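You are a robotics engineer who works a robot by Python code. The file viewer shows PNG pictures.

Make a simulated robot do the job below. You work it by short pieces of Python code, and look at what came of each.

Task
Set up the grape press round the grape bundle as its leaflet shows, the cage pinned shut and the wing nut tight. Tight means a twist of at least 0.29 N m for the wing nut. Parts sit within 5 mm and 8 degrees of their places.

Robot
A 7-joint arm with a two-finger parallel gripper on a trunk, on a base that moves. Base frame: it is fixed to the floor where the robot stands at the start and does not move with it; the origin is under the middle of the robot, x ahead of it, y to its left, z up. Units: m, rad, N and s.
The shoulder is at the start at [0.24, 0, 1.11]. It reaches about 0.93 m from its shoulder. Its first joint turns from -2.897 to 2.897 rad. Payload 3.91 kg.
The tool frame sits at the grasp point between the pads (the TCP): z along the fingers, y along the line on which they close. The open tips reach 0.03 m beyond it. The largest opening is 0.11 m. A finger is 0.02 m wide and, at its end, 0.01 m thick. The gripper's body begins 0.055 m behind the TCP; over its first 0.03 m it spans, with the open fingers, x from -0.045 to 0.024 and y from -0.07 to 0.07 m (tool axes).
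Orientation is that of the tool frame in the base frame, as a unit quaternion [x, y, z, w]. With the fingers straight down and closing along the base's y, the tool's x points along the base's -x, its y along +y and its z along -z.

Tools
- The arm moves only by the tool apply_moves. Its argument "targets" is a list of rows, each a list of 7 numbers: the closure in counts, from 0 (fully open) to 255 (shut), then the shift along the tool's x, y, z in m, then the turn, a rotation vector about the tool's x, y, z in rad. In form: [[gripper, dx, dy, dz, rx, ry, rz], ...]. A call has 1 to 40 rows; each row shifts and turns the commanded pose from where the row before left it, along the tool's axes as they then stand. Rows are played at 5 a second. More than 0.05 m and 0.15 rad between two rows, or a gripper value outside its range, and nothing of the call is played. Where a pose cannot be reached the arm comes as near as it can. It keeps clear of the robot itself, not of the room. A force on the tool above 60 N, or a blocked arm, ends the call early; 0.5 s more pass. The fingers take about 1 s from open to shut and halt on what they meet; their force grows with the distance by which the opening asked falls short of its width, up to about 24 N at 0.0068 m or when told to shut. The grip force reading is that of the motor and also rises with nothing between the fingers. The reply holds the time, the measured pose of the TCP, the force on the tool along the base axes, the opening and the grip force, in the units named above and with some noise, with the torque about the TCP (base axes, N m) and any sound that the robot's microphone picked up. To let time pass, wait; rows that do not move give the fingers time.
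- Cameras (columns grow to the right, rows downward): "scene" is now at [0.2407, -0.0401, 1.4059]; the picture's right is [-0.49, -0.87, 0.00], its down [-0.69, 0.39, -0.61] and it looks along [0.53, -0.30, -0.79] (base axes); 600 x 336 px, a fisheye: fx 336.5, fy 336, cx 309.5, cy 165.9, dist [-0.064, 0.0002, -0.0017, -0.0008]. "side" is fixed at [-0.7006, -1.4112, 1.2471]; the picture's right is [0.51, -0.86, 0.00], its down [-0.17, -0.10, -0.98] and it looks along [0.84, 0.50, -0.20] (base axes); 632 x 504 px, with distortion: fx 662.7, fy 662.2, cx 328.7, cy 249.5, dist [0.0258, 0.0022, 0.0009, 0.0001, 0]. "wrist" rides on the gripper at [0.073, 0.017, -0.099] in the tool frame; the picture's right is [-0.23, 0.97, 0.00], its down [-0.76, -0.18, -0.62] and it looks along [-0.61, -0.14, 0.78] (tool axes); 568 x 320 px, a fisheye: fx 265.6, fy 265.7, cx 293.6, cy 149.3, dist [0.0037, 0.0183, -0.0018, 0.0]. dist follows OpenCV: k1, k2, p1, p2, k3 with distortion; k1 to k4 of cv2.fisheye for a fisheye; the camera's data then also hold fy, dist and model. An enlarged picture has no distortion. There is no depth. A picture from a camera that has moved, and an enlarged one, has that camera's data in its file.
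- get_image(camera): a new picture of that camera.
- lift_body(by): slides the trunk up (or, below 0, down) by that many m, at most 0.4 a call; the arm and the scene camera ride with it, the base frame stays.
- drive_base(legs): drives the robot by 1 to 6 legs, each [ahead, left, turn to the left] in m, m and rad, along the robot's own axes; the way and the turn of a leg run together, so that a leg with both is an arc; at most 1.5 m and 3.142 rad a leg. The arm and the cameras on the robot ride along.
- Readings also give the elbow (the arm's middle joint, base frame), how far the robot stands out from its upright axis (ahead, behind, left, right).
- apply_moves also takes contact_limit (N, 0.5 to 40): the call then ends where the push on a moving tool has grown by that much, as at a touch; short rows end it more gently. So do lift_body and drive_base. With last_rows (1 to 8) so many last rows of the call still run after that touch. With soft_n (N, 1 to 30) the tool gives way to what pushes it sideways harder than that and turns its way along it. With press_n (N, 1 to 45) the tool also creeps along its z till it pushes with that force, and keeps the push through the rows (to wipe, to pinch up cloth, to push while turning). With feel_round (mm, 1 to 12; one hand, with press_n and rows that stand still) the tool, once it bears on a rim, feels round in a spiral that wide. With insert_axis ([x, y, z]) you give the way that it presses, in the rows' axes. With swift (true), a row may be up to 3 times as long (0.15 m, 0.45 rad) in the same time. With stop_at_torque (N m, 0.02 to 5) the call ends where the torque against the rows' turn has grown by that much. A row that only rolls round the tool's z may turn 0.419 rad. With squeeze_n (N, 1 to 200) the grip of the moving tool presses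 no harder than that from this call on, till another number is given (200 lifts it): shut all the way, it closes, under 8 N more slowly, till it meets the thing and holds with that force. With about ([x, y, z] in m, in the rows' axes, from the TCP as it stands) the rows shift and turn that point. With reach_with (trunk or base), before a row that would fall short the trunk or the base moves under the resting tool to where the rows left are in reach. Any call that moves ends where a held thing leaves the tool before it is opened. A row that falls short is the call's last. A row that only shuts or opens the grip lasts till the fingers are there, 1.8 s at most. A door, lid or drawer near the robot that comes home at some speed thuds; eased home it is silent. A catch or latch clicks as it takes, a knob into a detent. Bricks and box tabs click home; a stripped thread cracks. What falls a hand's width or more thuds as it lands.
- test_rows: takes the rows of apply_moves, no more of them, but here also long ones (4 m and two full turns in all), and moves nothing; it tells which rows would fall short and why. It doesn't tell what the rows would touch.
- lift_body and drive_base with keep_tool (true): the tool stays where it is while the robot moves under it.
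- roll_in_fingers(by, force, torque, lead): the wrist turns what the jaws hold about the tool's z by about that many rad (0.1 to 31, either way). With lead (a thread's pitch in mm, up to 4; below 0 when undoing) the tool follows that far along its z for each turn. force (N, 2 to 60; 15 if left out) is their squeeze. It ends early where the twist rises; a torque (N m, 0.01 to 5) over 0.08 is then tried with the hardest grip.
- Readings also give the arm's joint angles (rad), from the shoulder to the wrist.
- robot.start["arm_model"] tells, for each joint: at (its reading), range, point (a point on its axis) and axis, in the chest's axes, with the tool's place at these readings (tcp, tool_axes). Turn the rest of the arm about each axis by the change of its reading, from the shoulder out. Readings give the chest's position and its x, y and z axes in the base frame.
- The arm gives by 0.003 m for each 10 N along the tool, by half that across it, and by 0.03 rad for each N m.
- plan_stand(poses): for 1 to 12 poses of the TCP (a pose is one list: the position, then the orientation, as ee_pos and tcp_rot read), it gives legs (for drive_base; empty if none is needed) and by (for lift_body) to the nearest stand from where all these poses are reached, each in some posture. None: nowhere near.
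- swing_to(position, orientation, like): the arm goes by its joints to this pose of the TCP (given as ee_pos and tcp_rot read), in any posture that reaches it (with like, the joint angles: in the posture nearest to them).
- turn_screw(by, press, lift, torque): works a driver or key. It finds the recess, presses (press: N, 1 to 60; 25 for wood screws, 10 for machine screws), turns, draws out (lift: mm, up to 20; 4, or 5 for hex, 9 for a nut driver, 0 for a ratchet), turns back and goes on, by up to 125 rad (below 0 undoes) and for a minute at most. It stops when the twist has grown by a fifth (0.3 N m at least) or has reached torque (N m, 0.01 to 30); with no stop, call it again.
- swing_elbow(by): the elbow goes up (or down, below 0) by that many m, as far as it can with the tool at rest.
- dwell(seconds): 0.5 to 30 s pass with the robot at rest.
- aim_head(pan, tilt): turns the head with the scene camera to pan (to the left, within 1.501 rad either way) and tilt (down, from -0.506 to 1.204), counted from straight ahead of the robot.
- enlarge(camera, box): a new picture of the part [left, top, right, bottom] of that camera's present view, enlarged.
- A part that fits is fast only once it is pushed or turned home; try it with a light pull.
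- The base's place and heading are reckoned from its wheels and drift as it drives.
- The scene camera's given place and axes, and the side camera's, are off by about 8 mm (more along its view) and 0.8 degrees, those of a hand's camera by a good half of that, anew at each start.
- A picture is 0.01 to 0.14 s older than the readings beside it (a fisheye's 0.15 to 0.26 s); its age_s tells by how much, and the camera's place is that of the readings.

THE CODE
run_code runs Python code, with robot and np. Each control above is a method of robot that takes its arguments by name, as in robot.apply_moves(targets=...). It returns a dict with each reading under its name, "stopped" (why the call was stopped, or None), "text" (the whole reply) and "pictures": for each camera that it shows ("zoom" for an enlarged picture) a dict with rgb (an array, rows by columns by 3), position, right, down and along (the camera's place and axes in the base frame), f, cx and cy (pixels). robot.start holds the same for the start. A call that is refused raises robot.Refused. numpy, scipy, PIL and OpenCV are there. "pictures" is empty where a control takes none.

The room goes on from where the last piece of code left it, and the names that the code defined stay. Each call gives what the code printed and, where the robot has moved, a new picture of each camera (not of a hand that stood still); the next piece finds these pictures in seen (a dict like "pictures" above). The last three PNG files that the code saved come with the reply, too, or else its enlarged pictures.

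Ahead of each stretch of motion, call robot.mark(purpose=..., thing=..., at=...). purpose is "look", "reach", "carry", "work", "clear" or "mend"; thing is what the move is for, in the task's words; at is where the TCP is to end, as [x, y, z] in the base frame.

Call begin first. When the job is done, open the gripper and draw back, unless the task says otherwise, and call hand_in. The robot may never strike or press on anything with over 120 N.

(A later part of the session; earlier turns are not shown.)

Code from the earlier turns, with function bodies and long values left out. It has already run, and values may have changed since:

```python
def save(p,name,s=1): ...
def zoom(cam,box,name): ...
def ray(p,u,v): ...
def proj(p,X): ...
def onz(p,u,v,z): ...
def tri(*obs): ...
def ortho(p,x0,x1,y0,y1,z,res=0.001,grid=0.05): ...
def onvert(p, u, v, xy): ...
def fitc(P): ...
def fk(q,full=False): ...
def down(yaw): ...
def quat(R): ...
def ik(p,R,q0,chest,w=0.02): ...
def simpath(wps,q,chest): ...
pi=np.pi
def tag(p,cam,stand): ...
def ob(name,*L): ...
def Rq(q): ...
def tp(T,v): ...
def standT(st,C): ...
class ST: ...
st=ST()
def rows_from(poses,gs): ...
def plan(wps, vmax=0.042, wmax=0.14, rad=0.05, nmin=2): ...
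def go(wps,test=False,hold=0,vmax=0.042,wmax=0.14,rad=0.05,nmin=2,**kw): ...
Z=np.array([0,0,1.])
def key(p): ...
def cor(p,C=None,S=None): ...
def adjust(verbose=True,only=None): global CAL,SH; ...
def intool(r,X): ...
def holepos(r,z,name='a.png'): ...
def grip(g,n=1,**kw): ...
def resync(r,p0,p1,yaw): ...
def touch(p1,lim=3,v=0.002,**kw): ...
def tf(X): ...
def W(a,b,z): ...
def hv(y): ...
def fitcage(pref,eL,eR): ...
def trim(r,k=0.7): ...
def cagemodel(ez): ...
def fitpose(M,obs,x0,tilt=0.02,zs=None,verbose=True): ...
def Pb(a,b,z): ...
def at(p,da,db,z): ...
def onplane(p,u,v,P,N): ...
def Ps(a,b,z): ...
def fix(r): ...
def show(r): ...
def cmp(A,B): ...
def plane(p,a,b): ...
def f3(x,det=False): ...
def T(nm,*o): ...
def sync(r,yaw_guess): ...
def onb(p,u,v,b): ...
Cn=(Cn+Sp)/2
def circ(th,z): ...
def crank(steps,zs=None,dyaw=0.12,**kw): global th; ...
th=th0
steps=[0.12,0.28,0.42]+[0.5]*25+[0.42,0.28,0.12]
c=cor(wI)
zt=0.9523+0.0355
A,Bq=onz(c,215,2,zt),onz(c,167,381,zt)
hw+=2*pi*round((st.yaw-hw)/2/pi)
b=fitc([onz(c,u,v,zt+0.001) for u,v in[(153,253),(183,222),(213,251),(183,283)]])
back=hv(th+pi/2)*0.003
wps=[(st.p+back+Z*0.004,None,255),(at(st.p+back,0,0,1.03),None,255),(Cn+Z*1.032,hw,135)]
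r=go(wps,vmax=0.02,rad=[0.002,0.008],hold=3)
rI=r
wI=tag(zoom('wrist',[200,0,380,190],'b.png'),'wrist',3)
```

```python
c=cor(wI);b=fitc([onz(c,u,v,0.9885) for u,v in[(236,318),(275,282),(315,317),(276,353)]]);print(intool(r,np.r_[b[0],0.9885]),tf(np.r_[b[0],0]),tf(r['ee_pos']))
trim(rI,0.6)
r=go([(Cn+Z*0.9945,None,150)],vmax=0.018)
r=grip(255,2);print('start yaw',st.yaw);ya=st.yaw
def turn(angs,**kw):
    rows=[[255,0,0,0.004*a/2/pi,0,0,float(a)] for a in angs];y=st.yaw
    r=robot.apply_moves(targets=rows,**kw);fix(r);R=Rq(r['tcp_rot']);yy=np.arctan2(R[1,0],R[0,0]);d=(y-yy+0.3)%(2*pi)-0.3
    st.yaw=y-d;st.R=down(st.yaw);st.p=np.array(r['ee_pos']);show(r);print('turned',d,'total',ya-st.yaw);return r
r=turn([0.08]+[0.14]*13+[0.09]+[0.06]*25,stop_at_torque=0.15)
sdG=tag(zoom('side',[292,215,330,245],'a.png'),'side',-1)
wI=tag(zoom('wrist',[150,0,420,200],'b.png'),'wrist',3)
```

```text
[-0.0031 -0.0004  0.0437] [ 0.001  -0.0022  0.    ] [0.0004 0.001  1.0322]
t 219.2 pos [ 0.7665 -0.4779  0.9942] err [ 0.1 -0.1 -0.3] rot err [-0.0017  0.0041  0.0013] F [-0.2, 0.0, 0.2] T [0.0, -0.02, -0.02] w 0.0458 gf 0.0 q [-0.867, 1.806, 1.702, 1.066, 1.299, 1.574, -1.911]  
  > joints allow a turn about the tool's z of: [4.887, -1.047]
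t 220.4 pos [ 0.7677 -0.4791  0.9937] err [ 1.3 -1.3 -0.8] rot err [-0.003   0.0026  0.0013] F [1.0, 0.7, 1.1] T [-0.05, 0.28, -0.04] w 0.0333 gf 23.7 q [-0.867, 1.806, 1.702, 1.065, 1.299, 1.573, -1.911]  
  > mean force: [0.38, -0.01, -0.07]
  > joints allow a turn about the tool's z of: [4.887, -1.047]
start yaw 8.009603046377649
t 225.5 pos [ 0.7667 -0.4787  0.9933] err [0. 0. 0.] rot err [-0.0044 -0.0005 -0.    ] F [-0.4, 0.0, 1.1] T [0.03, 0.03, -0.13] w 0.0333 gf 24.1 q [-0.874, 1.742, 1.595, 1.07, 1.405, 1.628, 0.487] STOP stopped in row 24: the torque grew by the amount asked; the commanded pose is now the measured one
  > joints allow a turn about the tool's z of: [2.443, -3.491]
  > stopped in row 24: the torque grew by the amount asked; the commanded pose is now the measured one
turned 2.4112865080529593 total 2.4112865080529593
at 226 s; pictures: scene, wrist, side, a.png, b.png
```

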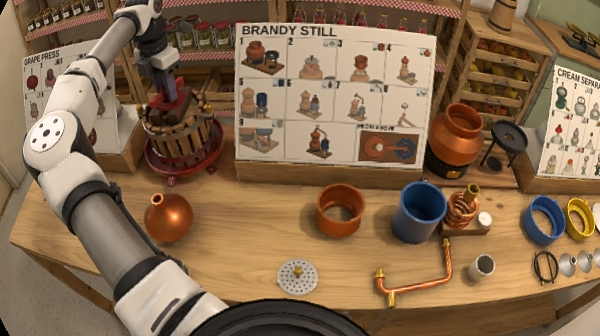

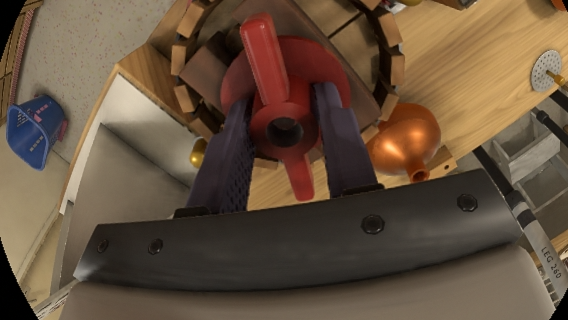

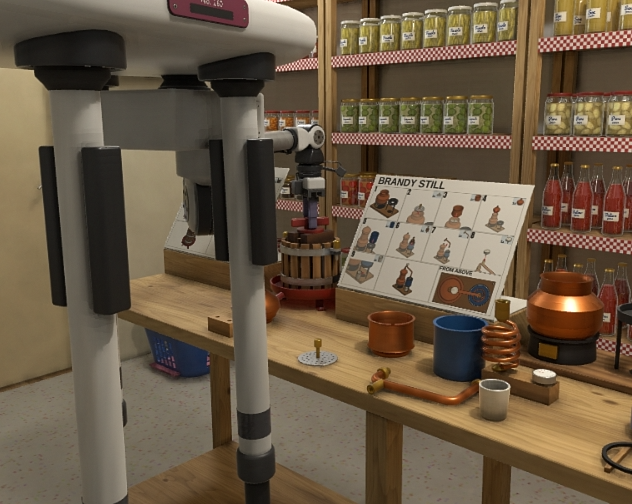

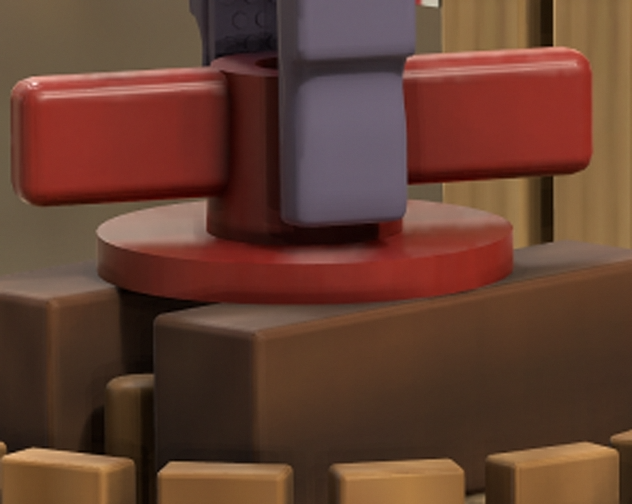

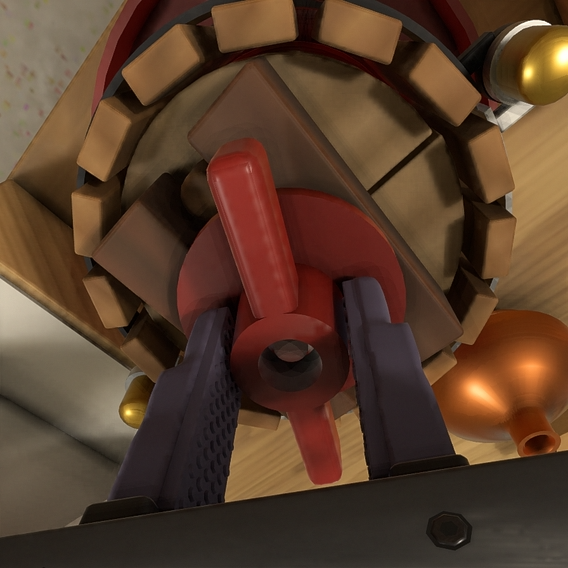

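```python
for k in range(12):
    r=turn([0.015]*4+[0],stop_at_torque=0.5)
    if r['stopped'] or r['wrist_torque'][2]>0.25: break
sdG=tag(zoom('side',[292,215,330,245],'a.png'),'side',-1)
```

```text
t 227.0 pos [ 0.7666 -0.4786  0.9933] err [0. 0. 0.] rot err [-0.0085 -0.0053 -0.    ] F [-1.0, 0.2, 0.7] T [0.02, -0.01, 0.26] w 0.0333 gf 24.2 q [-0.88, 1.74, 1.592, 1.075, 1.407, 1.627, 0.531]  
  > joints allow a turn about the tool's z of: [2.443, -3.491]
turned 0.04493664162454697 total 2.4562231496775064
at 227 s; pictures: scene, wrist, side, a.png
```

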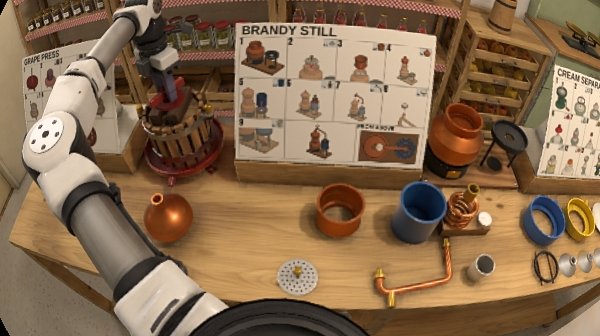

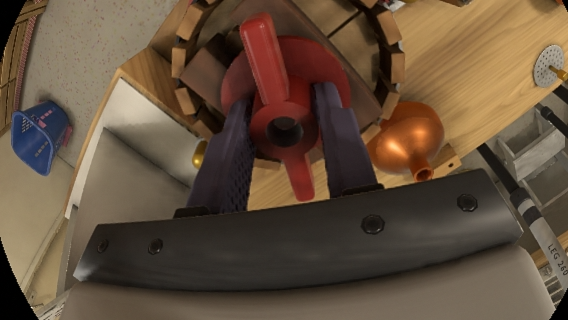

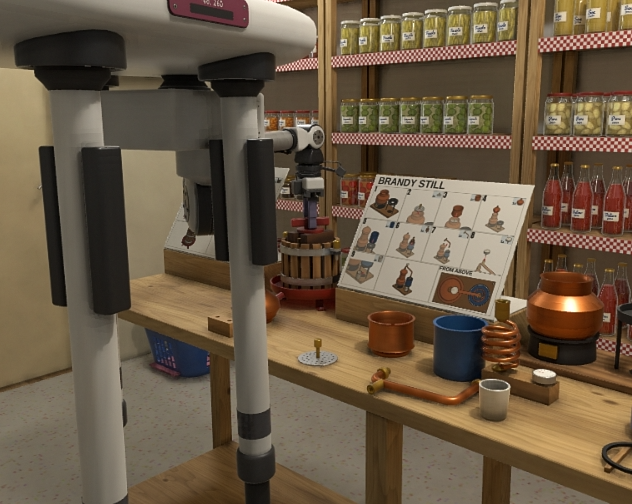

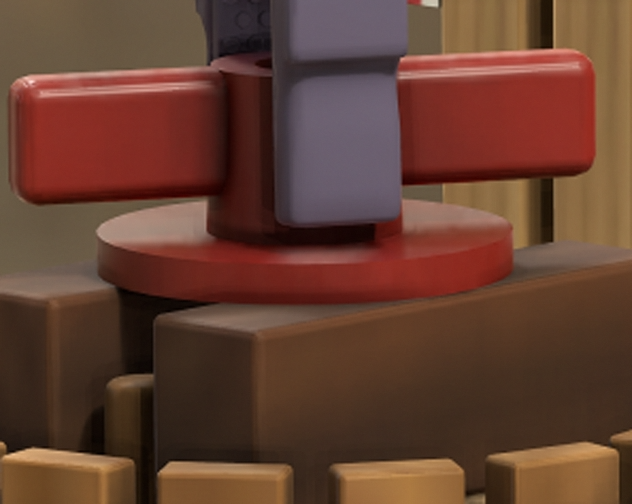

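```python
for k in range(10):
    r=turn([0.02]*4+[0],stop_at_torque=0.3)
    if r['stopped'] or r['wrist_torque'][2]>0.41: break
sdG=tag(zoom('side',[292,215,330,245],'a.png'),'side',-1)
wI=tag(zoom('wrist',[150,0,420,200],'b.png'),'wrist',3)
```

```text
t 228.1 pos [ 0.7668 -0.4787  0.9934] err [0. 0. 0.] rot err [-0.0087 -0.0049 -0.    ] F [-0.2, -0.3, -0.7] T [0.03, -0.01, 0.26] w 0.0333 gf 24.3 q [-0.878, 1.738, 1.588, 1.073, 1.408, 1.628, 0.614]  
  > joints allow a turn about the tool's z of: [2.269, -3.665]
turned 0.0843459137364187 total 2.5405690634139253
t 229.2 pos [ 0.7669 -0.4787  0.9936] err [0. 0. 0.] rot err [-0.0089 -0.0046 -0.    ] F [-0.2, 0.7, -0.4] T [0.01, -0.02, 0.17] w 0.0328 gf 23.6 q [-0.878, 1.737, 1.585, 1.073, 1.41, 1.63, 0.693]  
  > joints allow a turn about the tool's z of: [2.269, -3.665]
turned 0.07882687614093326 total 2.6193959395548587
t 230.3 pos [ 0.7669 -0.479   0.9937] err [0. 0. 0.] rot err [-0.0028 -0.0053  0.    ] F [0.2, -0.1, -0.5] T [0.01, 0.01, 0.11] w 0.0323 gf 23.9 q [-0.878, 1.737, 1.585, 1.075, 1.417, 1.632, 0.771]  
  > joints allow a turn about the tool's z of: [2.094, -3.84]
turned 0.08231334063616008 total 2.701709280191019
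t 232.2 pos [ 0.7667 -0.4787  0.9937] err [0. 0. 0.] rot err [-0.004  -0.0069  0.    ] F [-0.4, -0.6, -0.4] T [0.0, -0.05, 0.39] w 0.0322 gf 24.3 q [-0.88, 1.735, 1.581, 1.077, 1.419, 1.632, 0.845]  
  > joints allow a turn about the tool's z of: [2.094, -3.84]
turned 0.07070632997730347 total 2.7724156101683226
t 233.7 pos [ 0.7666 -0.4786  0.9937] err [0. 0. 0.] rot err [-0.0047 -0.0112  0.    ] F [1.3, -0.5, 0.1] T [-0.01, 0.1, 0.45] w 0.0328 gf 24.1 q [-0.881, 1.733, 1.58, 1.08, 1.422, 1.632, 0.922]  
  > joints allow a turn about the tool's z of: [1.92, -4.014]
turned 0.0799501174180966 total 2.8523657275864194
at 234 s; pictures: scene, wrist, side, a.png, b.png
```

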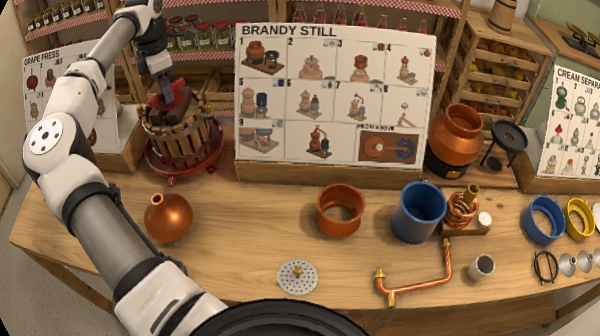

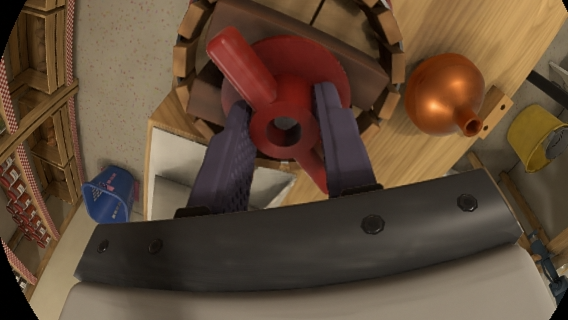

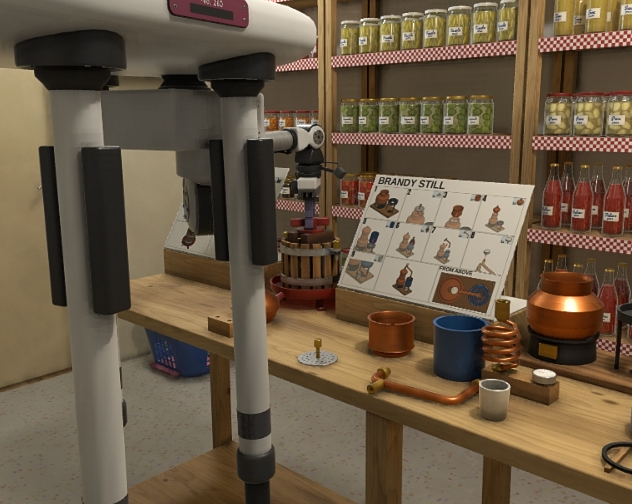

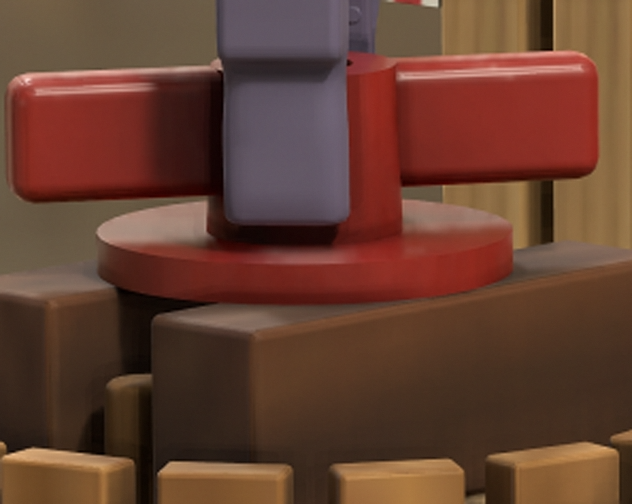

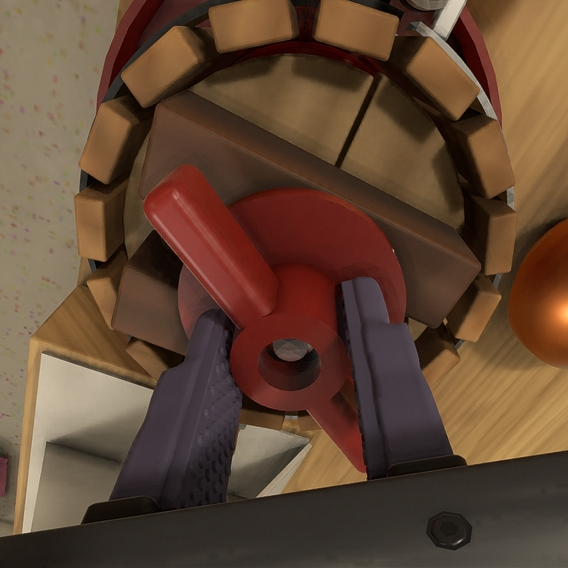

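```python
r=robot.dwell(seconds=1.0);show(r)
sdG2=tag(zoom('side',[292,215,330,245],'a.png'),'side',-1)
wI2=tag(zoom('wrist',[150,0,420,200],'b.png'),'wrist',3)
```

```text
t 234.7 pos [ 0.7666 -0.4786  0.9937] err [0. 0. 0.] rot err [-0.0026 -0.0078 -0.0044] F [-0.6, 1.2, 0.7] T [-0.08, 0.2, 0.26] w 0.0329 gf 24.2 q [-0.881, 1.735, 1.58, 1.08, 1.422, 1.63, 0.925]  
  > mean force: [0.02, -0.13, 0.18]
at 235 s; pictures: scene, wrist, side, a.png, b.png
```

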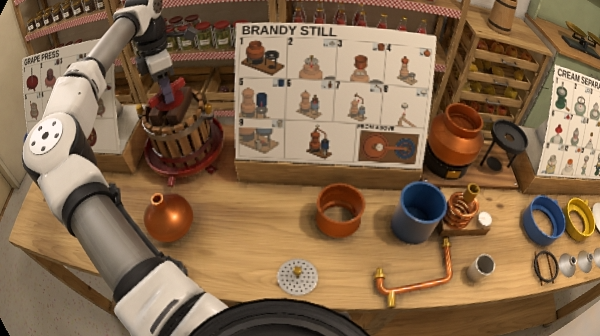

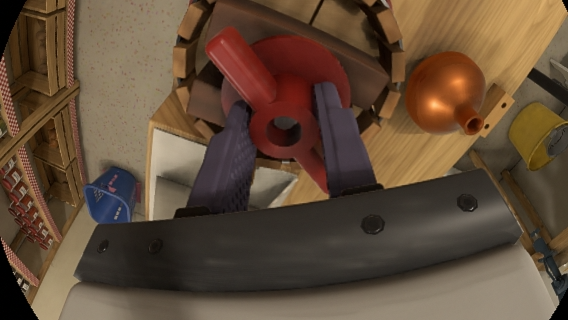

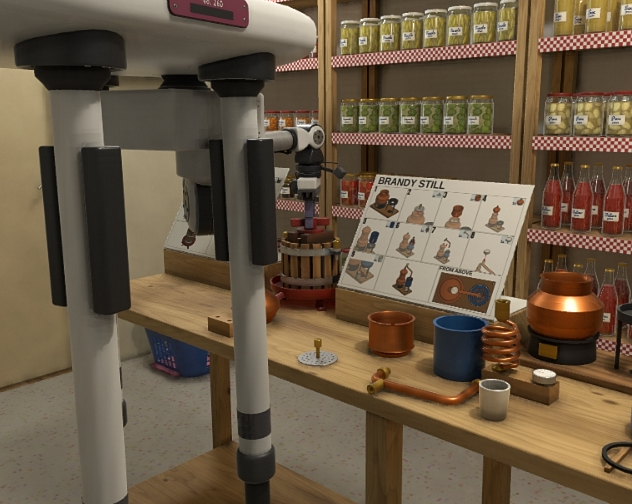

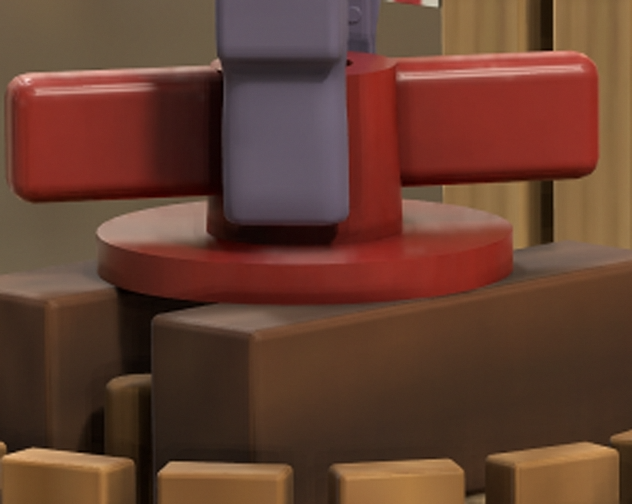

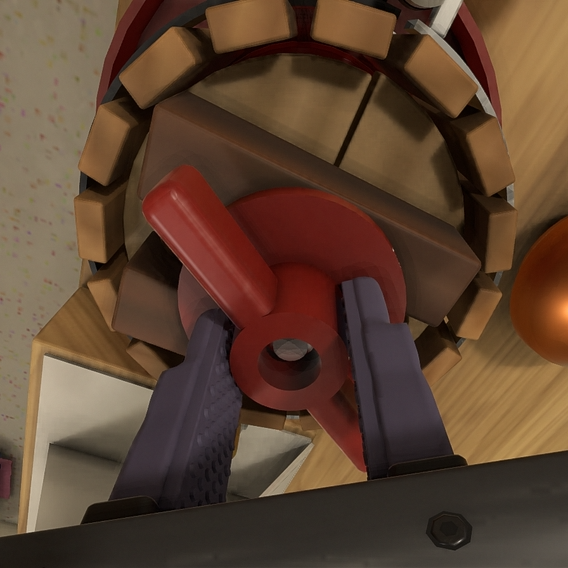

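```python
c=cor(wI2);zt=0.9505+0.0355
A,Bq=onz(c,160,190,zt),onz(c,287,362,zt+0.001);d=Rq(r['tcp_rot']).T@(A-Bq);rel=np.arctan2(d[1],d[0]);print(rel,np.linalg.norm(d),intool(r,Bq))
# finger corner (x=0.01,y=0.0165) meets the wing's side (half thickness 0.0055..0.006)
for h in(0.0055,0.006,0.0065): print(np.arctan2(0.0165,0.01)-np.arcsin(h/np.hypot(0.0165,0.01)))
```

```text
-0.31226500911373284 0.0498691201731303 [ 0.0002 -0.0017  0.0067]
0.7368571854309001
0.7097073423055109
0.6823140639989413
at 235 s; pictures: none, as the robot has not moved
```

```python
def nutrel(r):
    return tag(zoom('side',[292,215,330,245],'a.png'),'side',-1)
r=turn([0.03]+[0.045]*6+[0.02],stop_at_torque=0.35)
for k in range(8):
    if r['stopped']: break
    r=turn([0.01]*6+[0]*4,stop_at_torque=0.45)
    if r['wrist_torque'][2]>0.42: break
sdG=nutrel(r);wI=tag(zoom('wrist',[150,0,420,200],'b.png'),'wrist',3)
```

```text
t 237.0 pos [ 0.766  -0.4769  0.9926] err [0. 0. 0.] rot err [-0.0038 -0.0073  0.    ] F [-0.1, 0.6, 1.6] T [0.02, 0.04, 0.17] w 0.0329 gf 23.5 q [-0.88, 1.728, 1.569, 1.075, 1.429, 1.639, 1.25]  
  > joints allow a turn about the tool's z of: [1.745, -4.363]
turned 0.32483520977116936 total 3.177200937357589
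t 239.8 pos [ 0.7661 -0.4773  0.9926] err [0. 0. 0.] rot err [-0.0054 -0.0086  0.    ] F [0.6, -0.5, 2.6] T [-0.04, 0.03, 0.43] w 0.0326 gf 24.4 q [-0.878, 1.728, 1.567, 1.075, 1.431, 1.641, 1.304]  
  > mean force: [1.0, -0.29, 2.66]
  > joints allow a turn about the tool's z of: [1.571, -4.363]
turned 0.05530158663196777 total 3.232502523989557
at 240 s; pictures: scene, wrist, side, a.png, b.png
```

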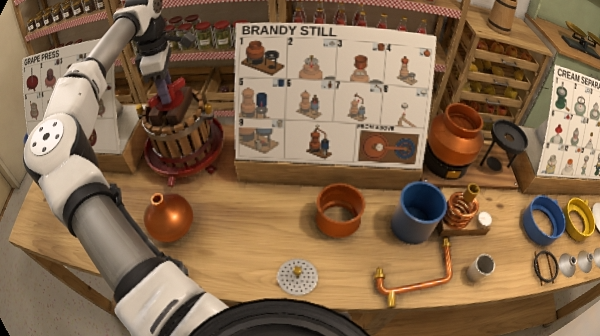

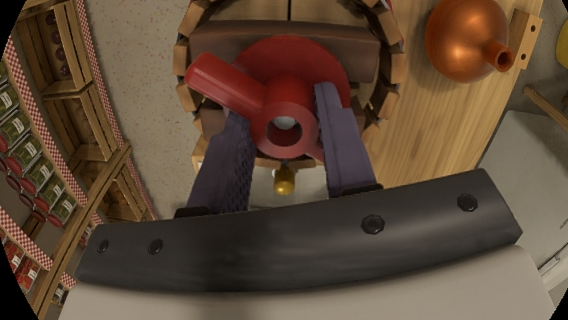

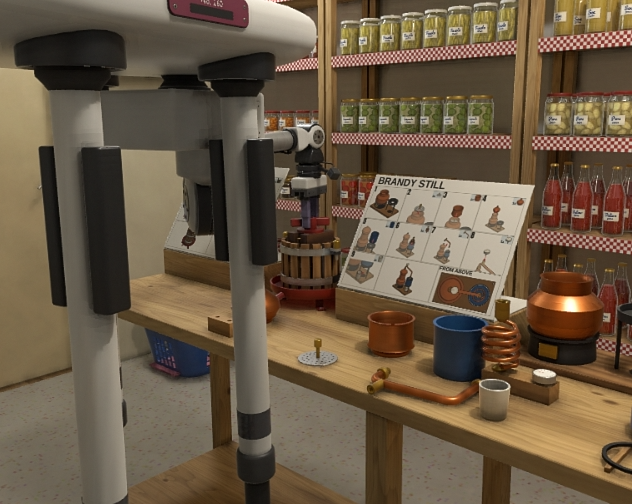

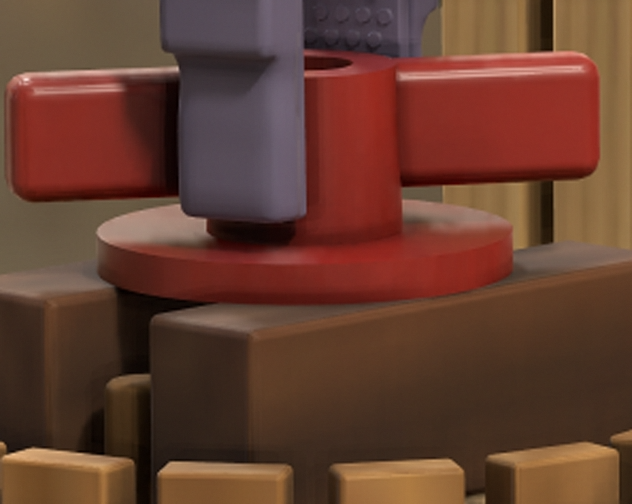

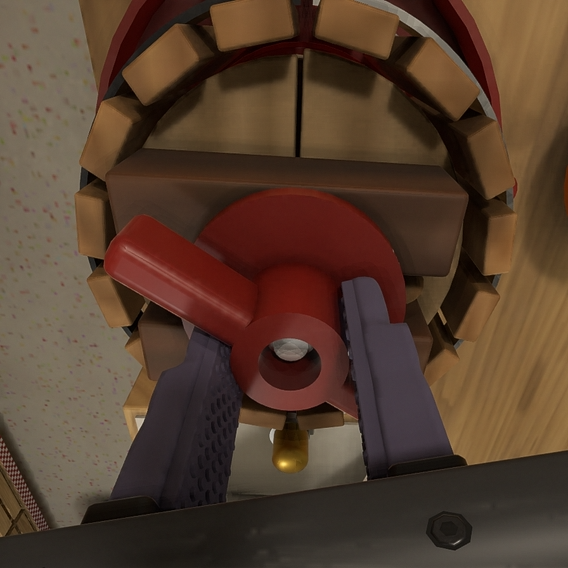

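```python
r=robot.dwell(seconds=0.6);show(r)
r=robot.dwell(seconds=0.6);show(r)
sdG2=nutrel(r)
print(np.abs(sdG2['rgb'].astype(float)-sdG['rgb'].astype(float))[40:210,0:150].mean())
```

```text
t 240.4 pos [ 0.7661 -0.4773  0.9926] err [0. 0. 0.] rot err [-0.0054 -0.0086 -0.0013] F [1.1, 0.0, 2.7] T [0.01, 0.02, 0.35] w 0.0326 gf 24.1 q [-0.878, 1.726, 1.567, 1.075, 1.431, 1.641, 1.306]  
  > mean force: [1.04, -0.01, 2.6]
t 241.0 pos [ 0.7661 -0.4773  0.9926] err [0. 0. 0.] rot err [-0.0054 -0.0086 -0.0013] F [-0.7, -0.1, 2.8] T [-0.01, 0.03, 0.33] w 0.0326 gf 24.0 q [-0.88, 1.726, 1.567, 1.075, 1.431, 1.641, 1.306]  
  > mean force: [0.52, -0.15, 2.43]
1.112078431372549
at 241 s; pictures: scene, wrist, side, a.png
```

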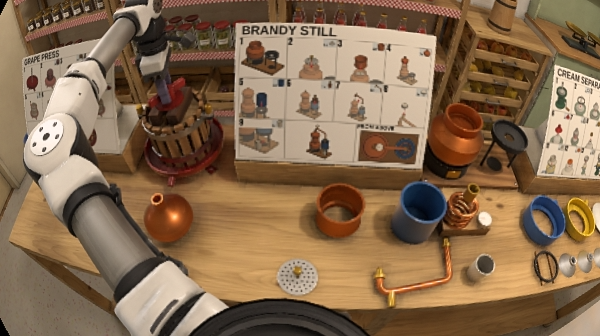

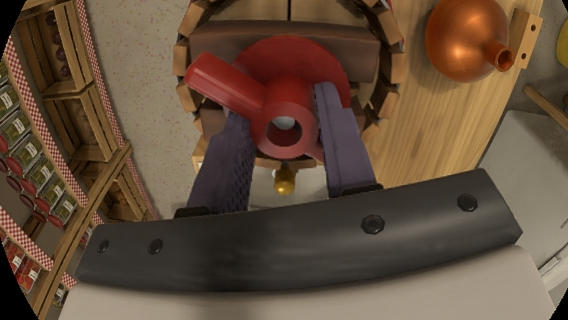

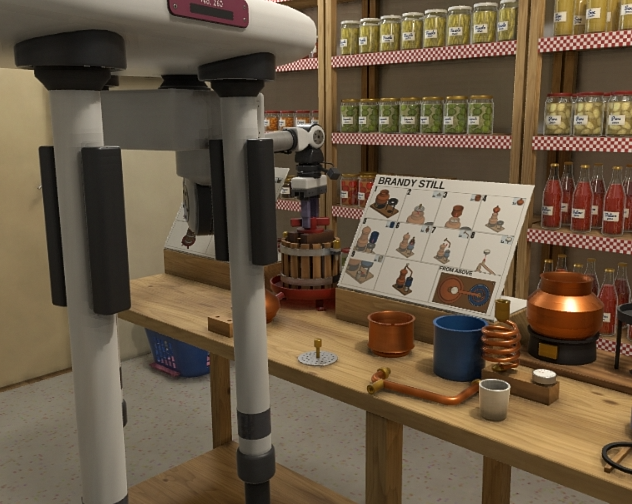

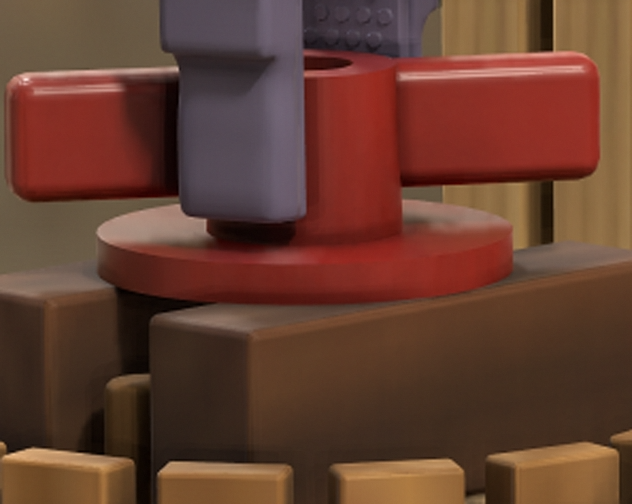

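```python
for k in range(3):
    r=turn([0.008]*5+[0]*9,stop_at_torque=0.3)
    if r['stopped'] or r['wrist_torque'][2]>0.40: break
sdG3=nutrel(r);wI=tag(zoom('wrist',[150,0,420,200],'b.png'),'wrist',3)
```

```text
t 242.2 pos [ 0.7661 -0.4773  0.9925] err [0. 0. 0.] rot err [-0.0055 -0.0058  0.    ] F [-0.2, 0.5, 0.5] T [0.01, -0.27, 0.1] w 0.0326 gf 24.3 q [-0.88, 1.728, 1.567, 1.077, 1.431, 1.641, 1.312] STOP stopped in row 4: the torque grew by the amount asked; the commanded pose is now the measured one
  > joints allow a turn about the tool's z of: [1.571, -4.363]
  > stopped in row 4: the torque grew by the amount asked; the commanded pose is now the measured one
turned 0.009838630710837404 total 3.2423411547003944
at 242 s; pictures: scene, wrist, side, a.png, b.png
```

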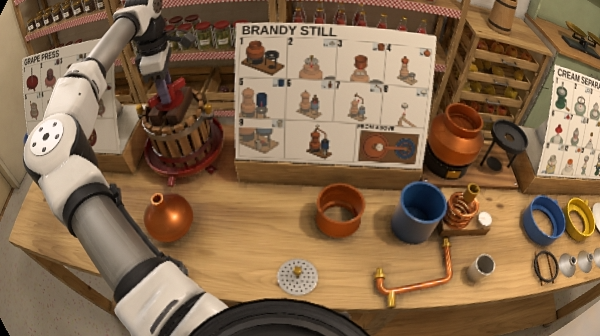

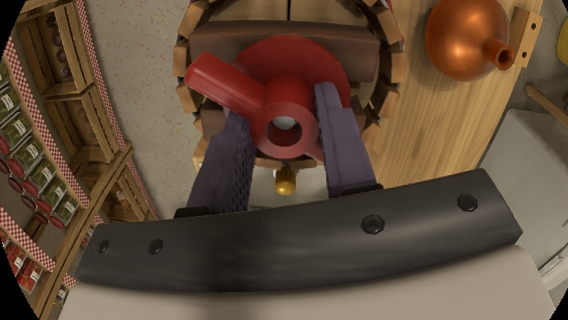

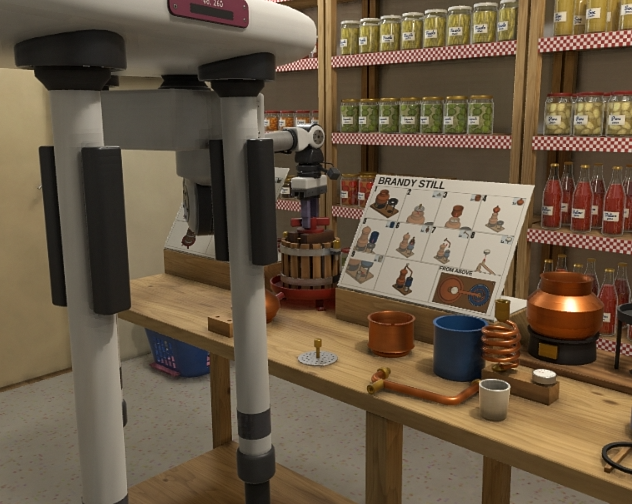

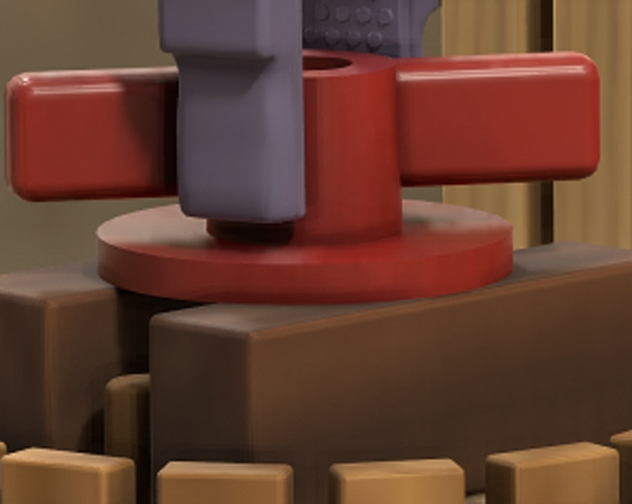

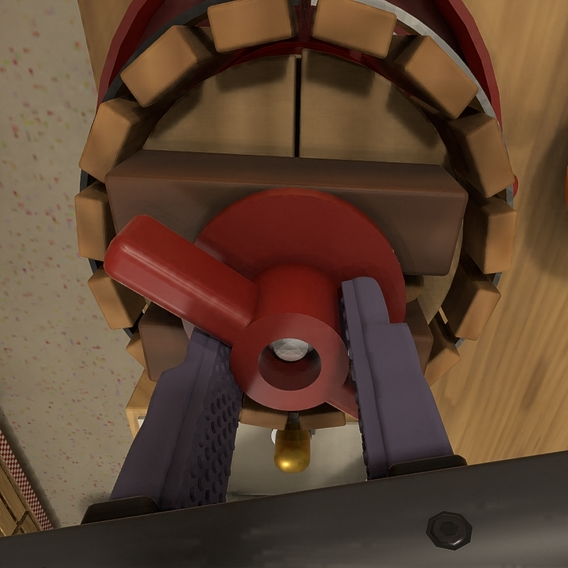

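```python
r=turn([0.005]*3+[0]*10)
r=robot.dwell(seconds=0.8);show(r)
sdG4=nutrel(r)
```

```text
t 244.9 pos [ 0.7661 -0.4772  0.9925] err [0. 0. 0.] rot err [-0.0069 -0.0072  0.    ] F [-0.7, -0.5, 0.4] T [-0.01, -0.43, 0.41] w 0.0326 gf 24.0 q [-0.88, 1.726, 1.567, 1.075, 1.431, 1.641, 1.319]  
  > mean force: [-0.28, -0.53, 0.18]
  > joints allow a turn about the tool's z of: [1.571, -4.363]
turned 0.004291596147965759 total 3.2466327508483603
t 245.7 pos [ 0.7661 -0.4772  0.9925] err [0. 0. 0.] rot err [-0.0069 -0.0072 -0.0013] F [-1.4, -0.7, -0.7] T [0.0, -0.43, 0.37] w 0.0326 gf 24.1 q [-0.88, 1.726, 1.567, 1.075, 1.431, 1.641, 1.319]  
  > mean force: [-0.31, -0.38, 0.34]
at 246 s; pictures: scene, wrist, side, a.png
```

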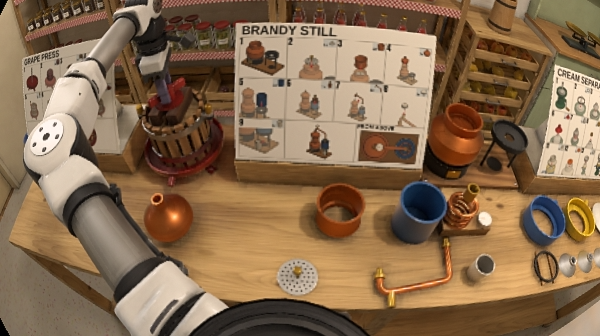

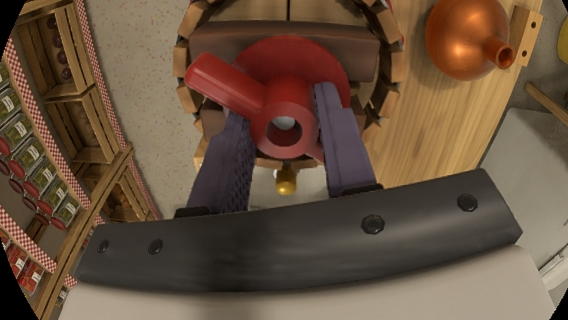

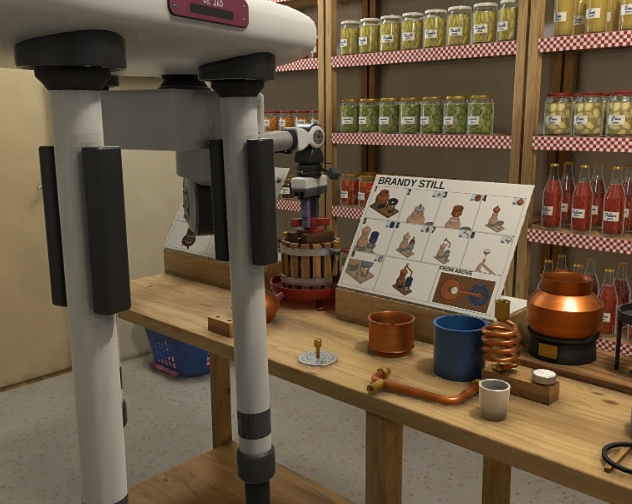

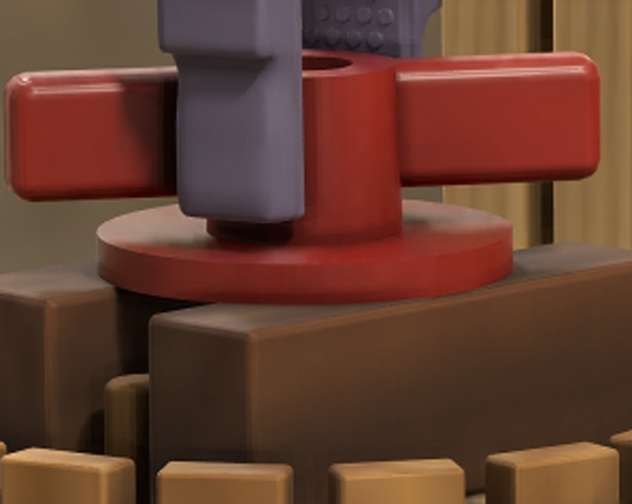

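```python
endp=W(-0.22,-0.16,1.08)
robot.mark(purpose='clear',thing='wing nut',at=endp.tolist())
r=grip(135,1)
r=go([(at(st.p,0,0,1.05),None,125),(W(-0.08,-0.03,1.08),None,40),(endp,None,0)],vmax=0.035,rad=[0.02,0.05],hold=2)
sF1=tag(zoom('scene',[125,65,235,190],'a.png'),'scene',3)
sdF=tag(zoom('side',[265,205,365,310],'b.png'),'side',-1)
```

```text
t 246.7 pos [ 0.7661 -0.4773  0.9926] err [-0.  -0.1  0.1] rot err [-0.0069 -0.0072 -0.0113] F [0.0, 1.0, -0.3] T [-0.02, 0.0, 0.02] w 0.0516 gf 0.1 q [-0.878, 1.726, 1.566, 1.075, 1.431, 1.641, 1.328]  
  > mean force: [-0.16, -0.26, 0.16]
  > joints allow a turn about the tool's z of: [1.571, -4.363]
t 249.6 pos [ 0.5155 -0.5875  1.0787] err [-2.5  2.7 -1.3] rot err [-0.0068 -0.0101 -0.0113] F [-0.5, 0.1, 1.0] T [0.01, -0.02, 0.0] w 0.1076 gf 0.1 q [-1.417, 1.873, 1.236, 2.119, 1.138, 1.674, 0.752]  
  > mean force: [-0.16, -0.9, 0.27]
  > joints allow a turn about the tool's z of: [2.269, -0.524]
at 250 s; pictures: scene, wrist, side, a.png, b.png
```

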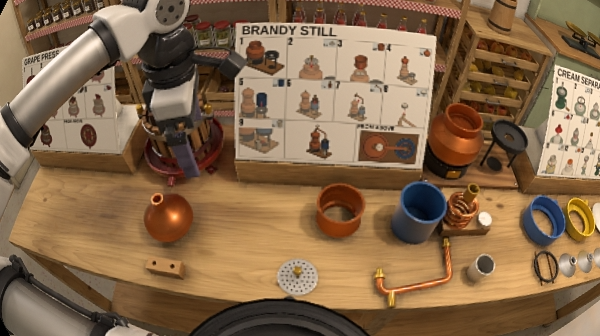

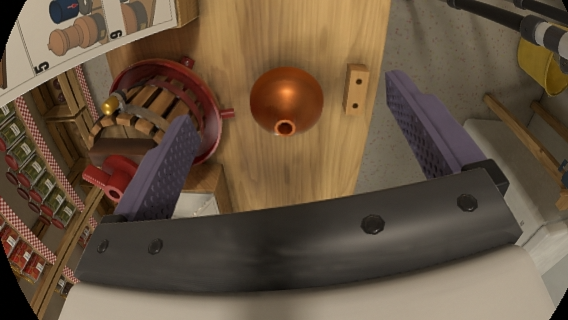

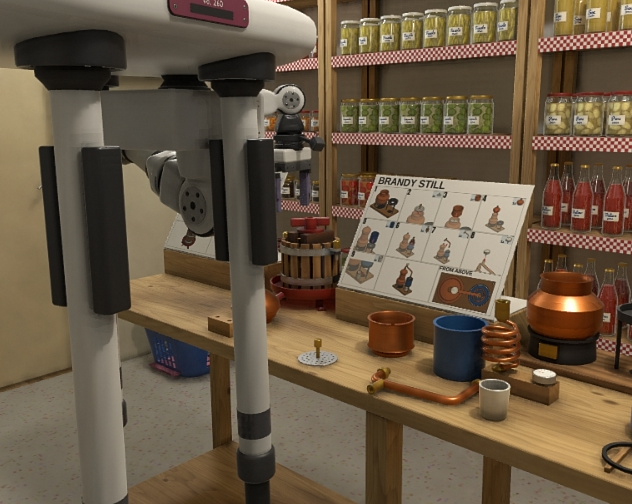

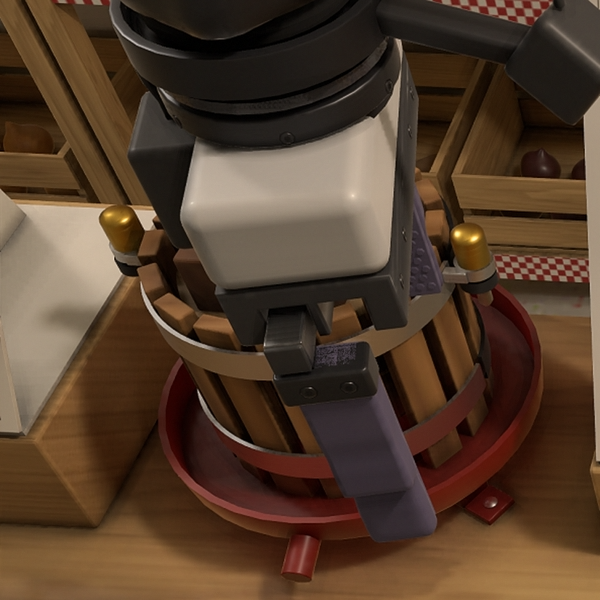

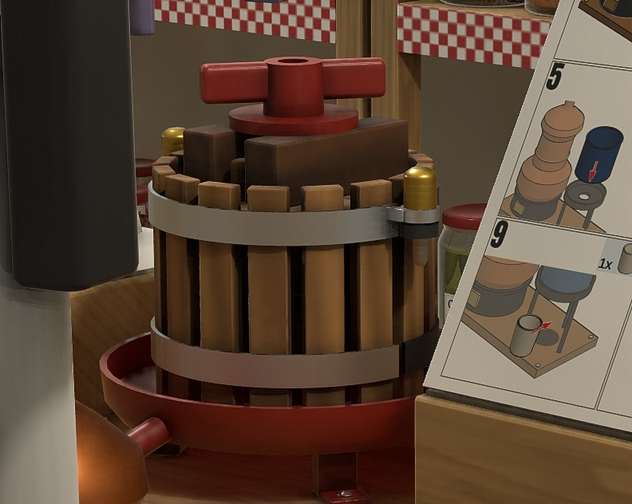

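Request:
hand_in()

```text
Handed in.
```

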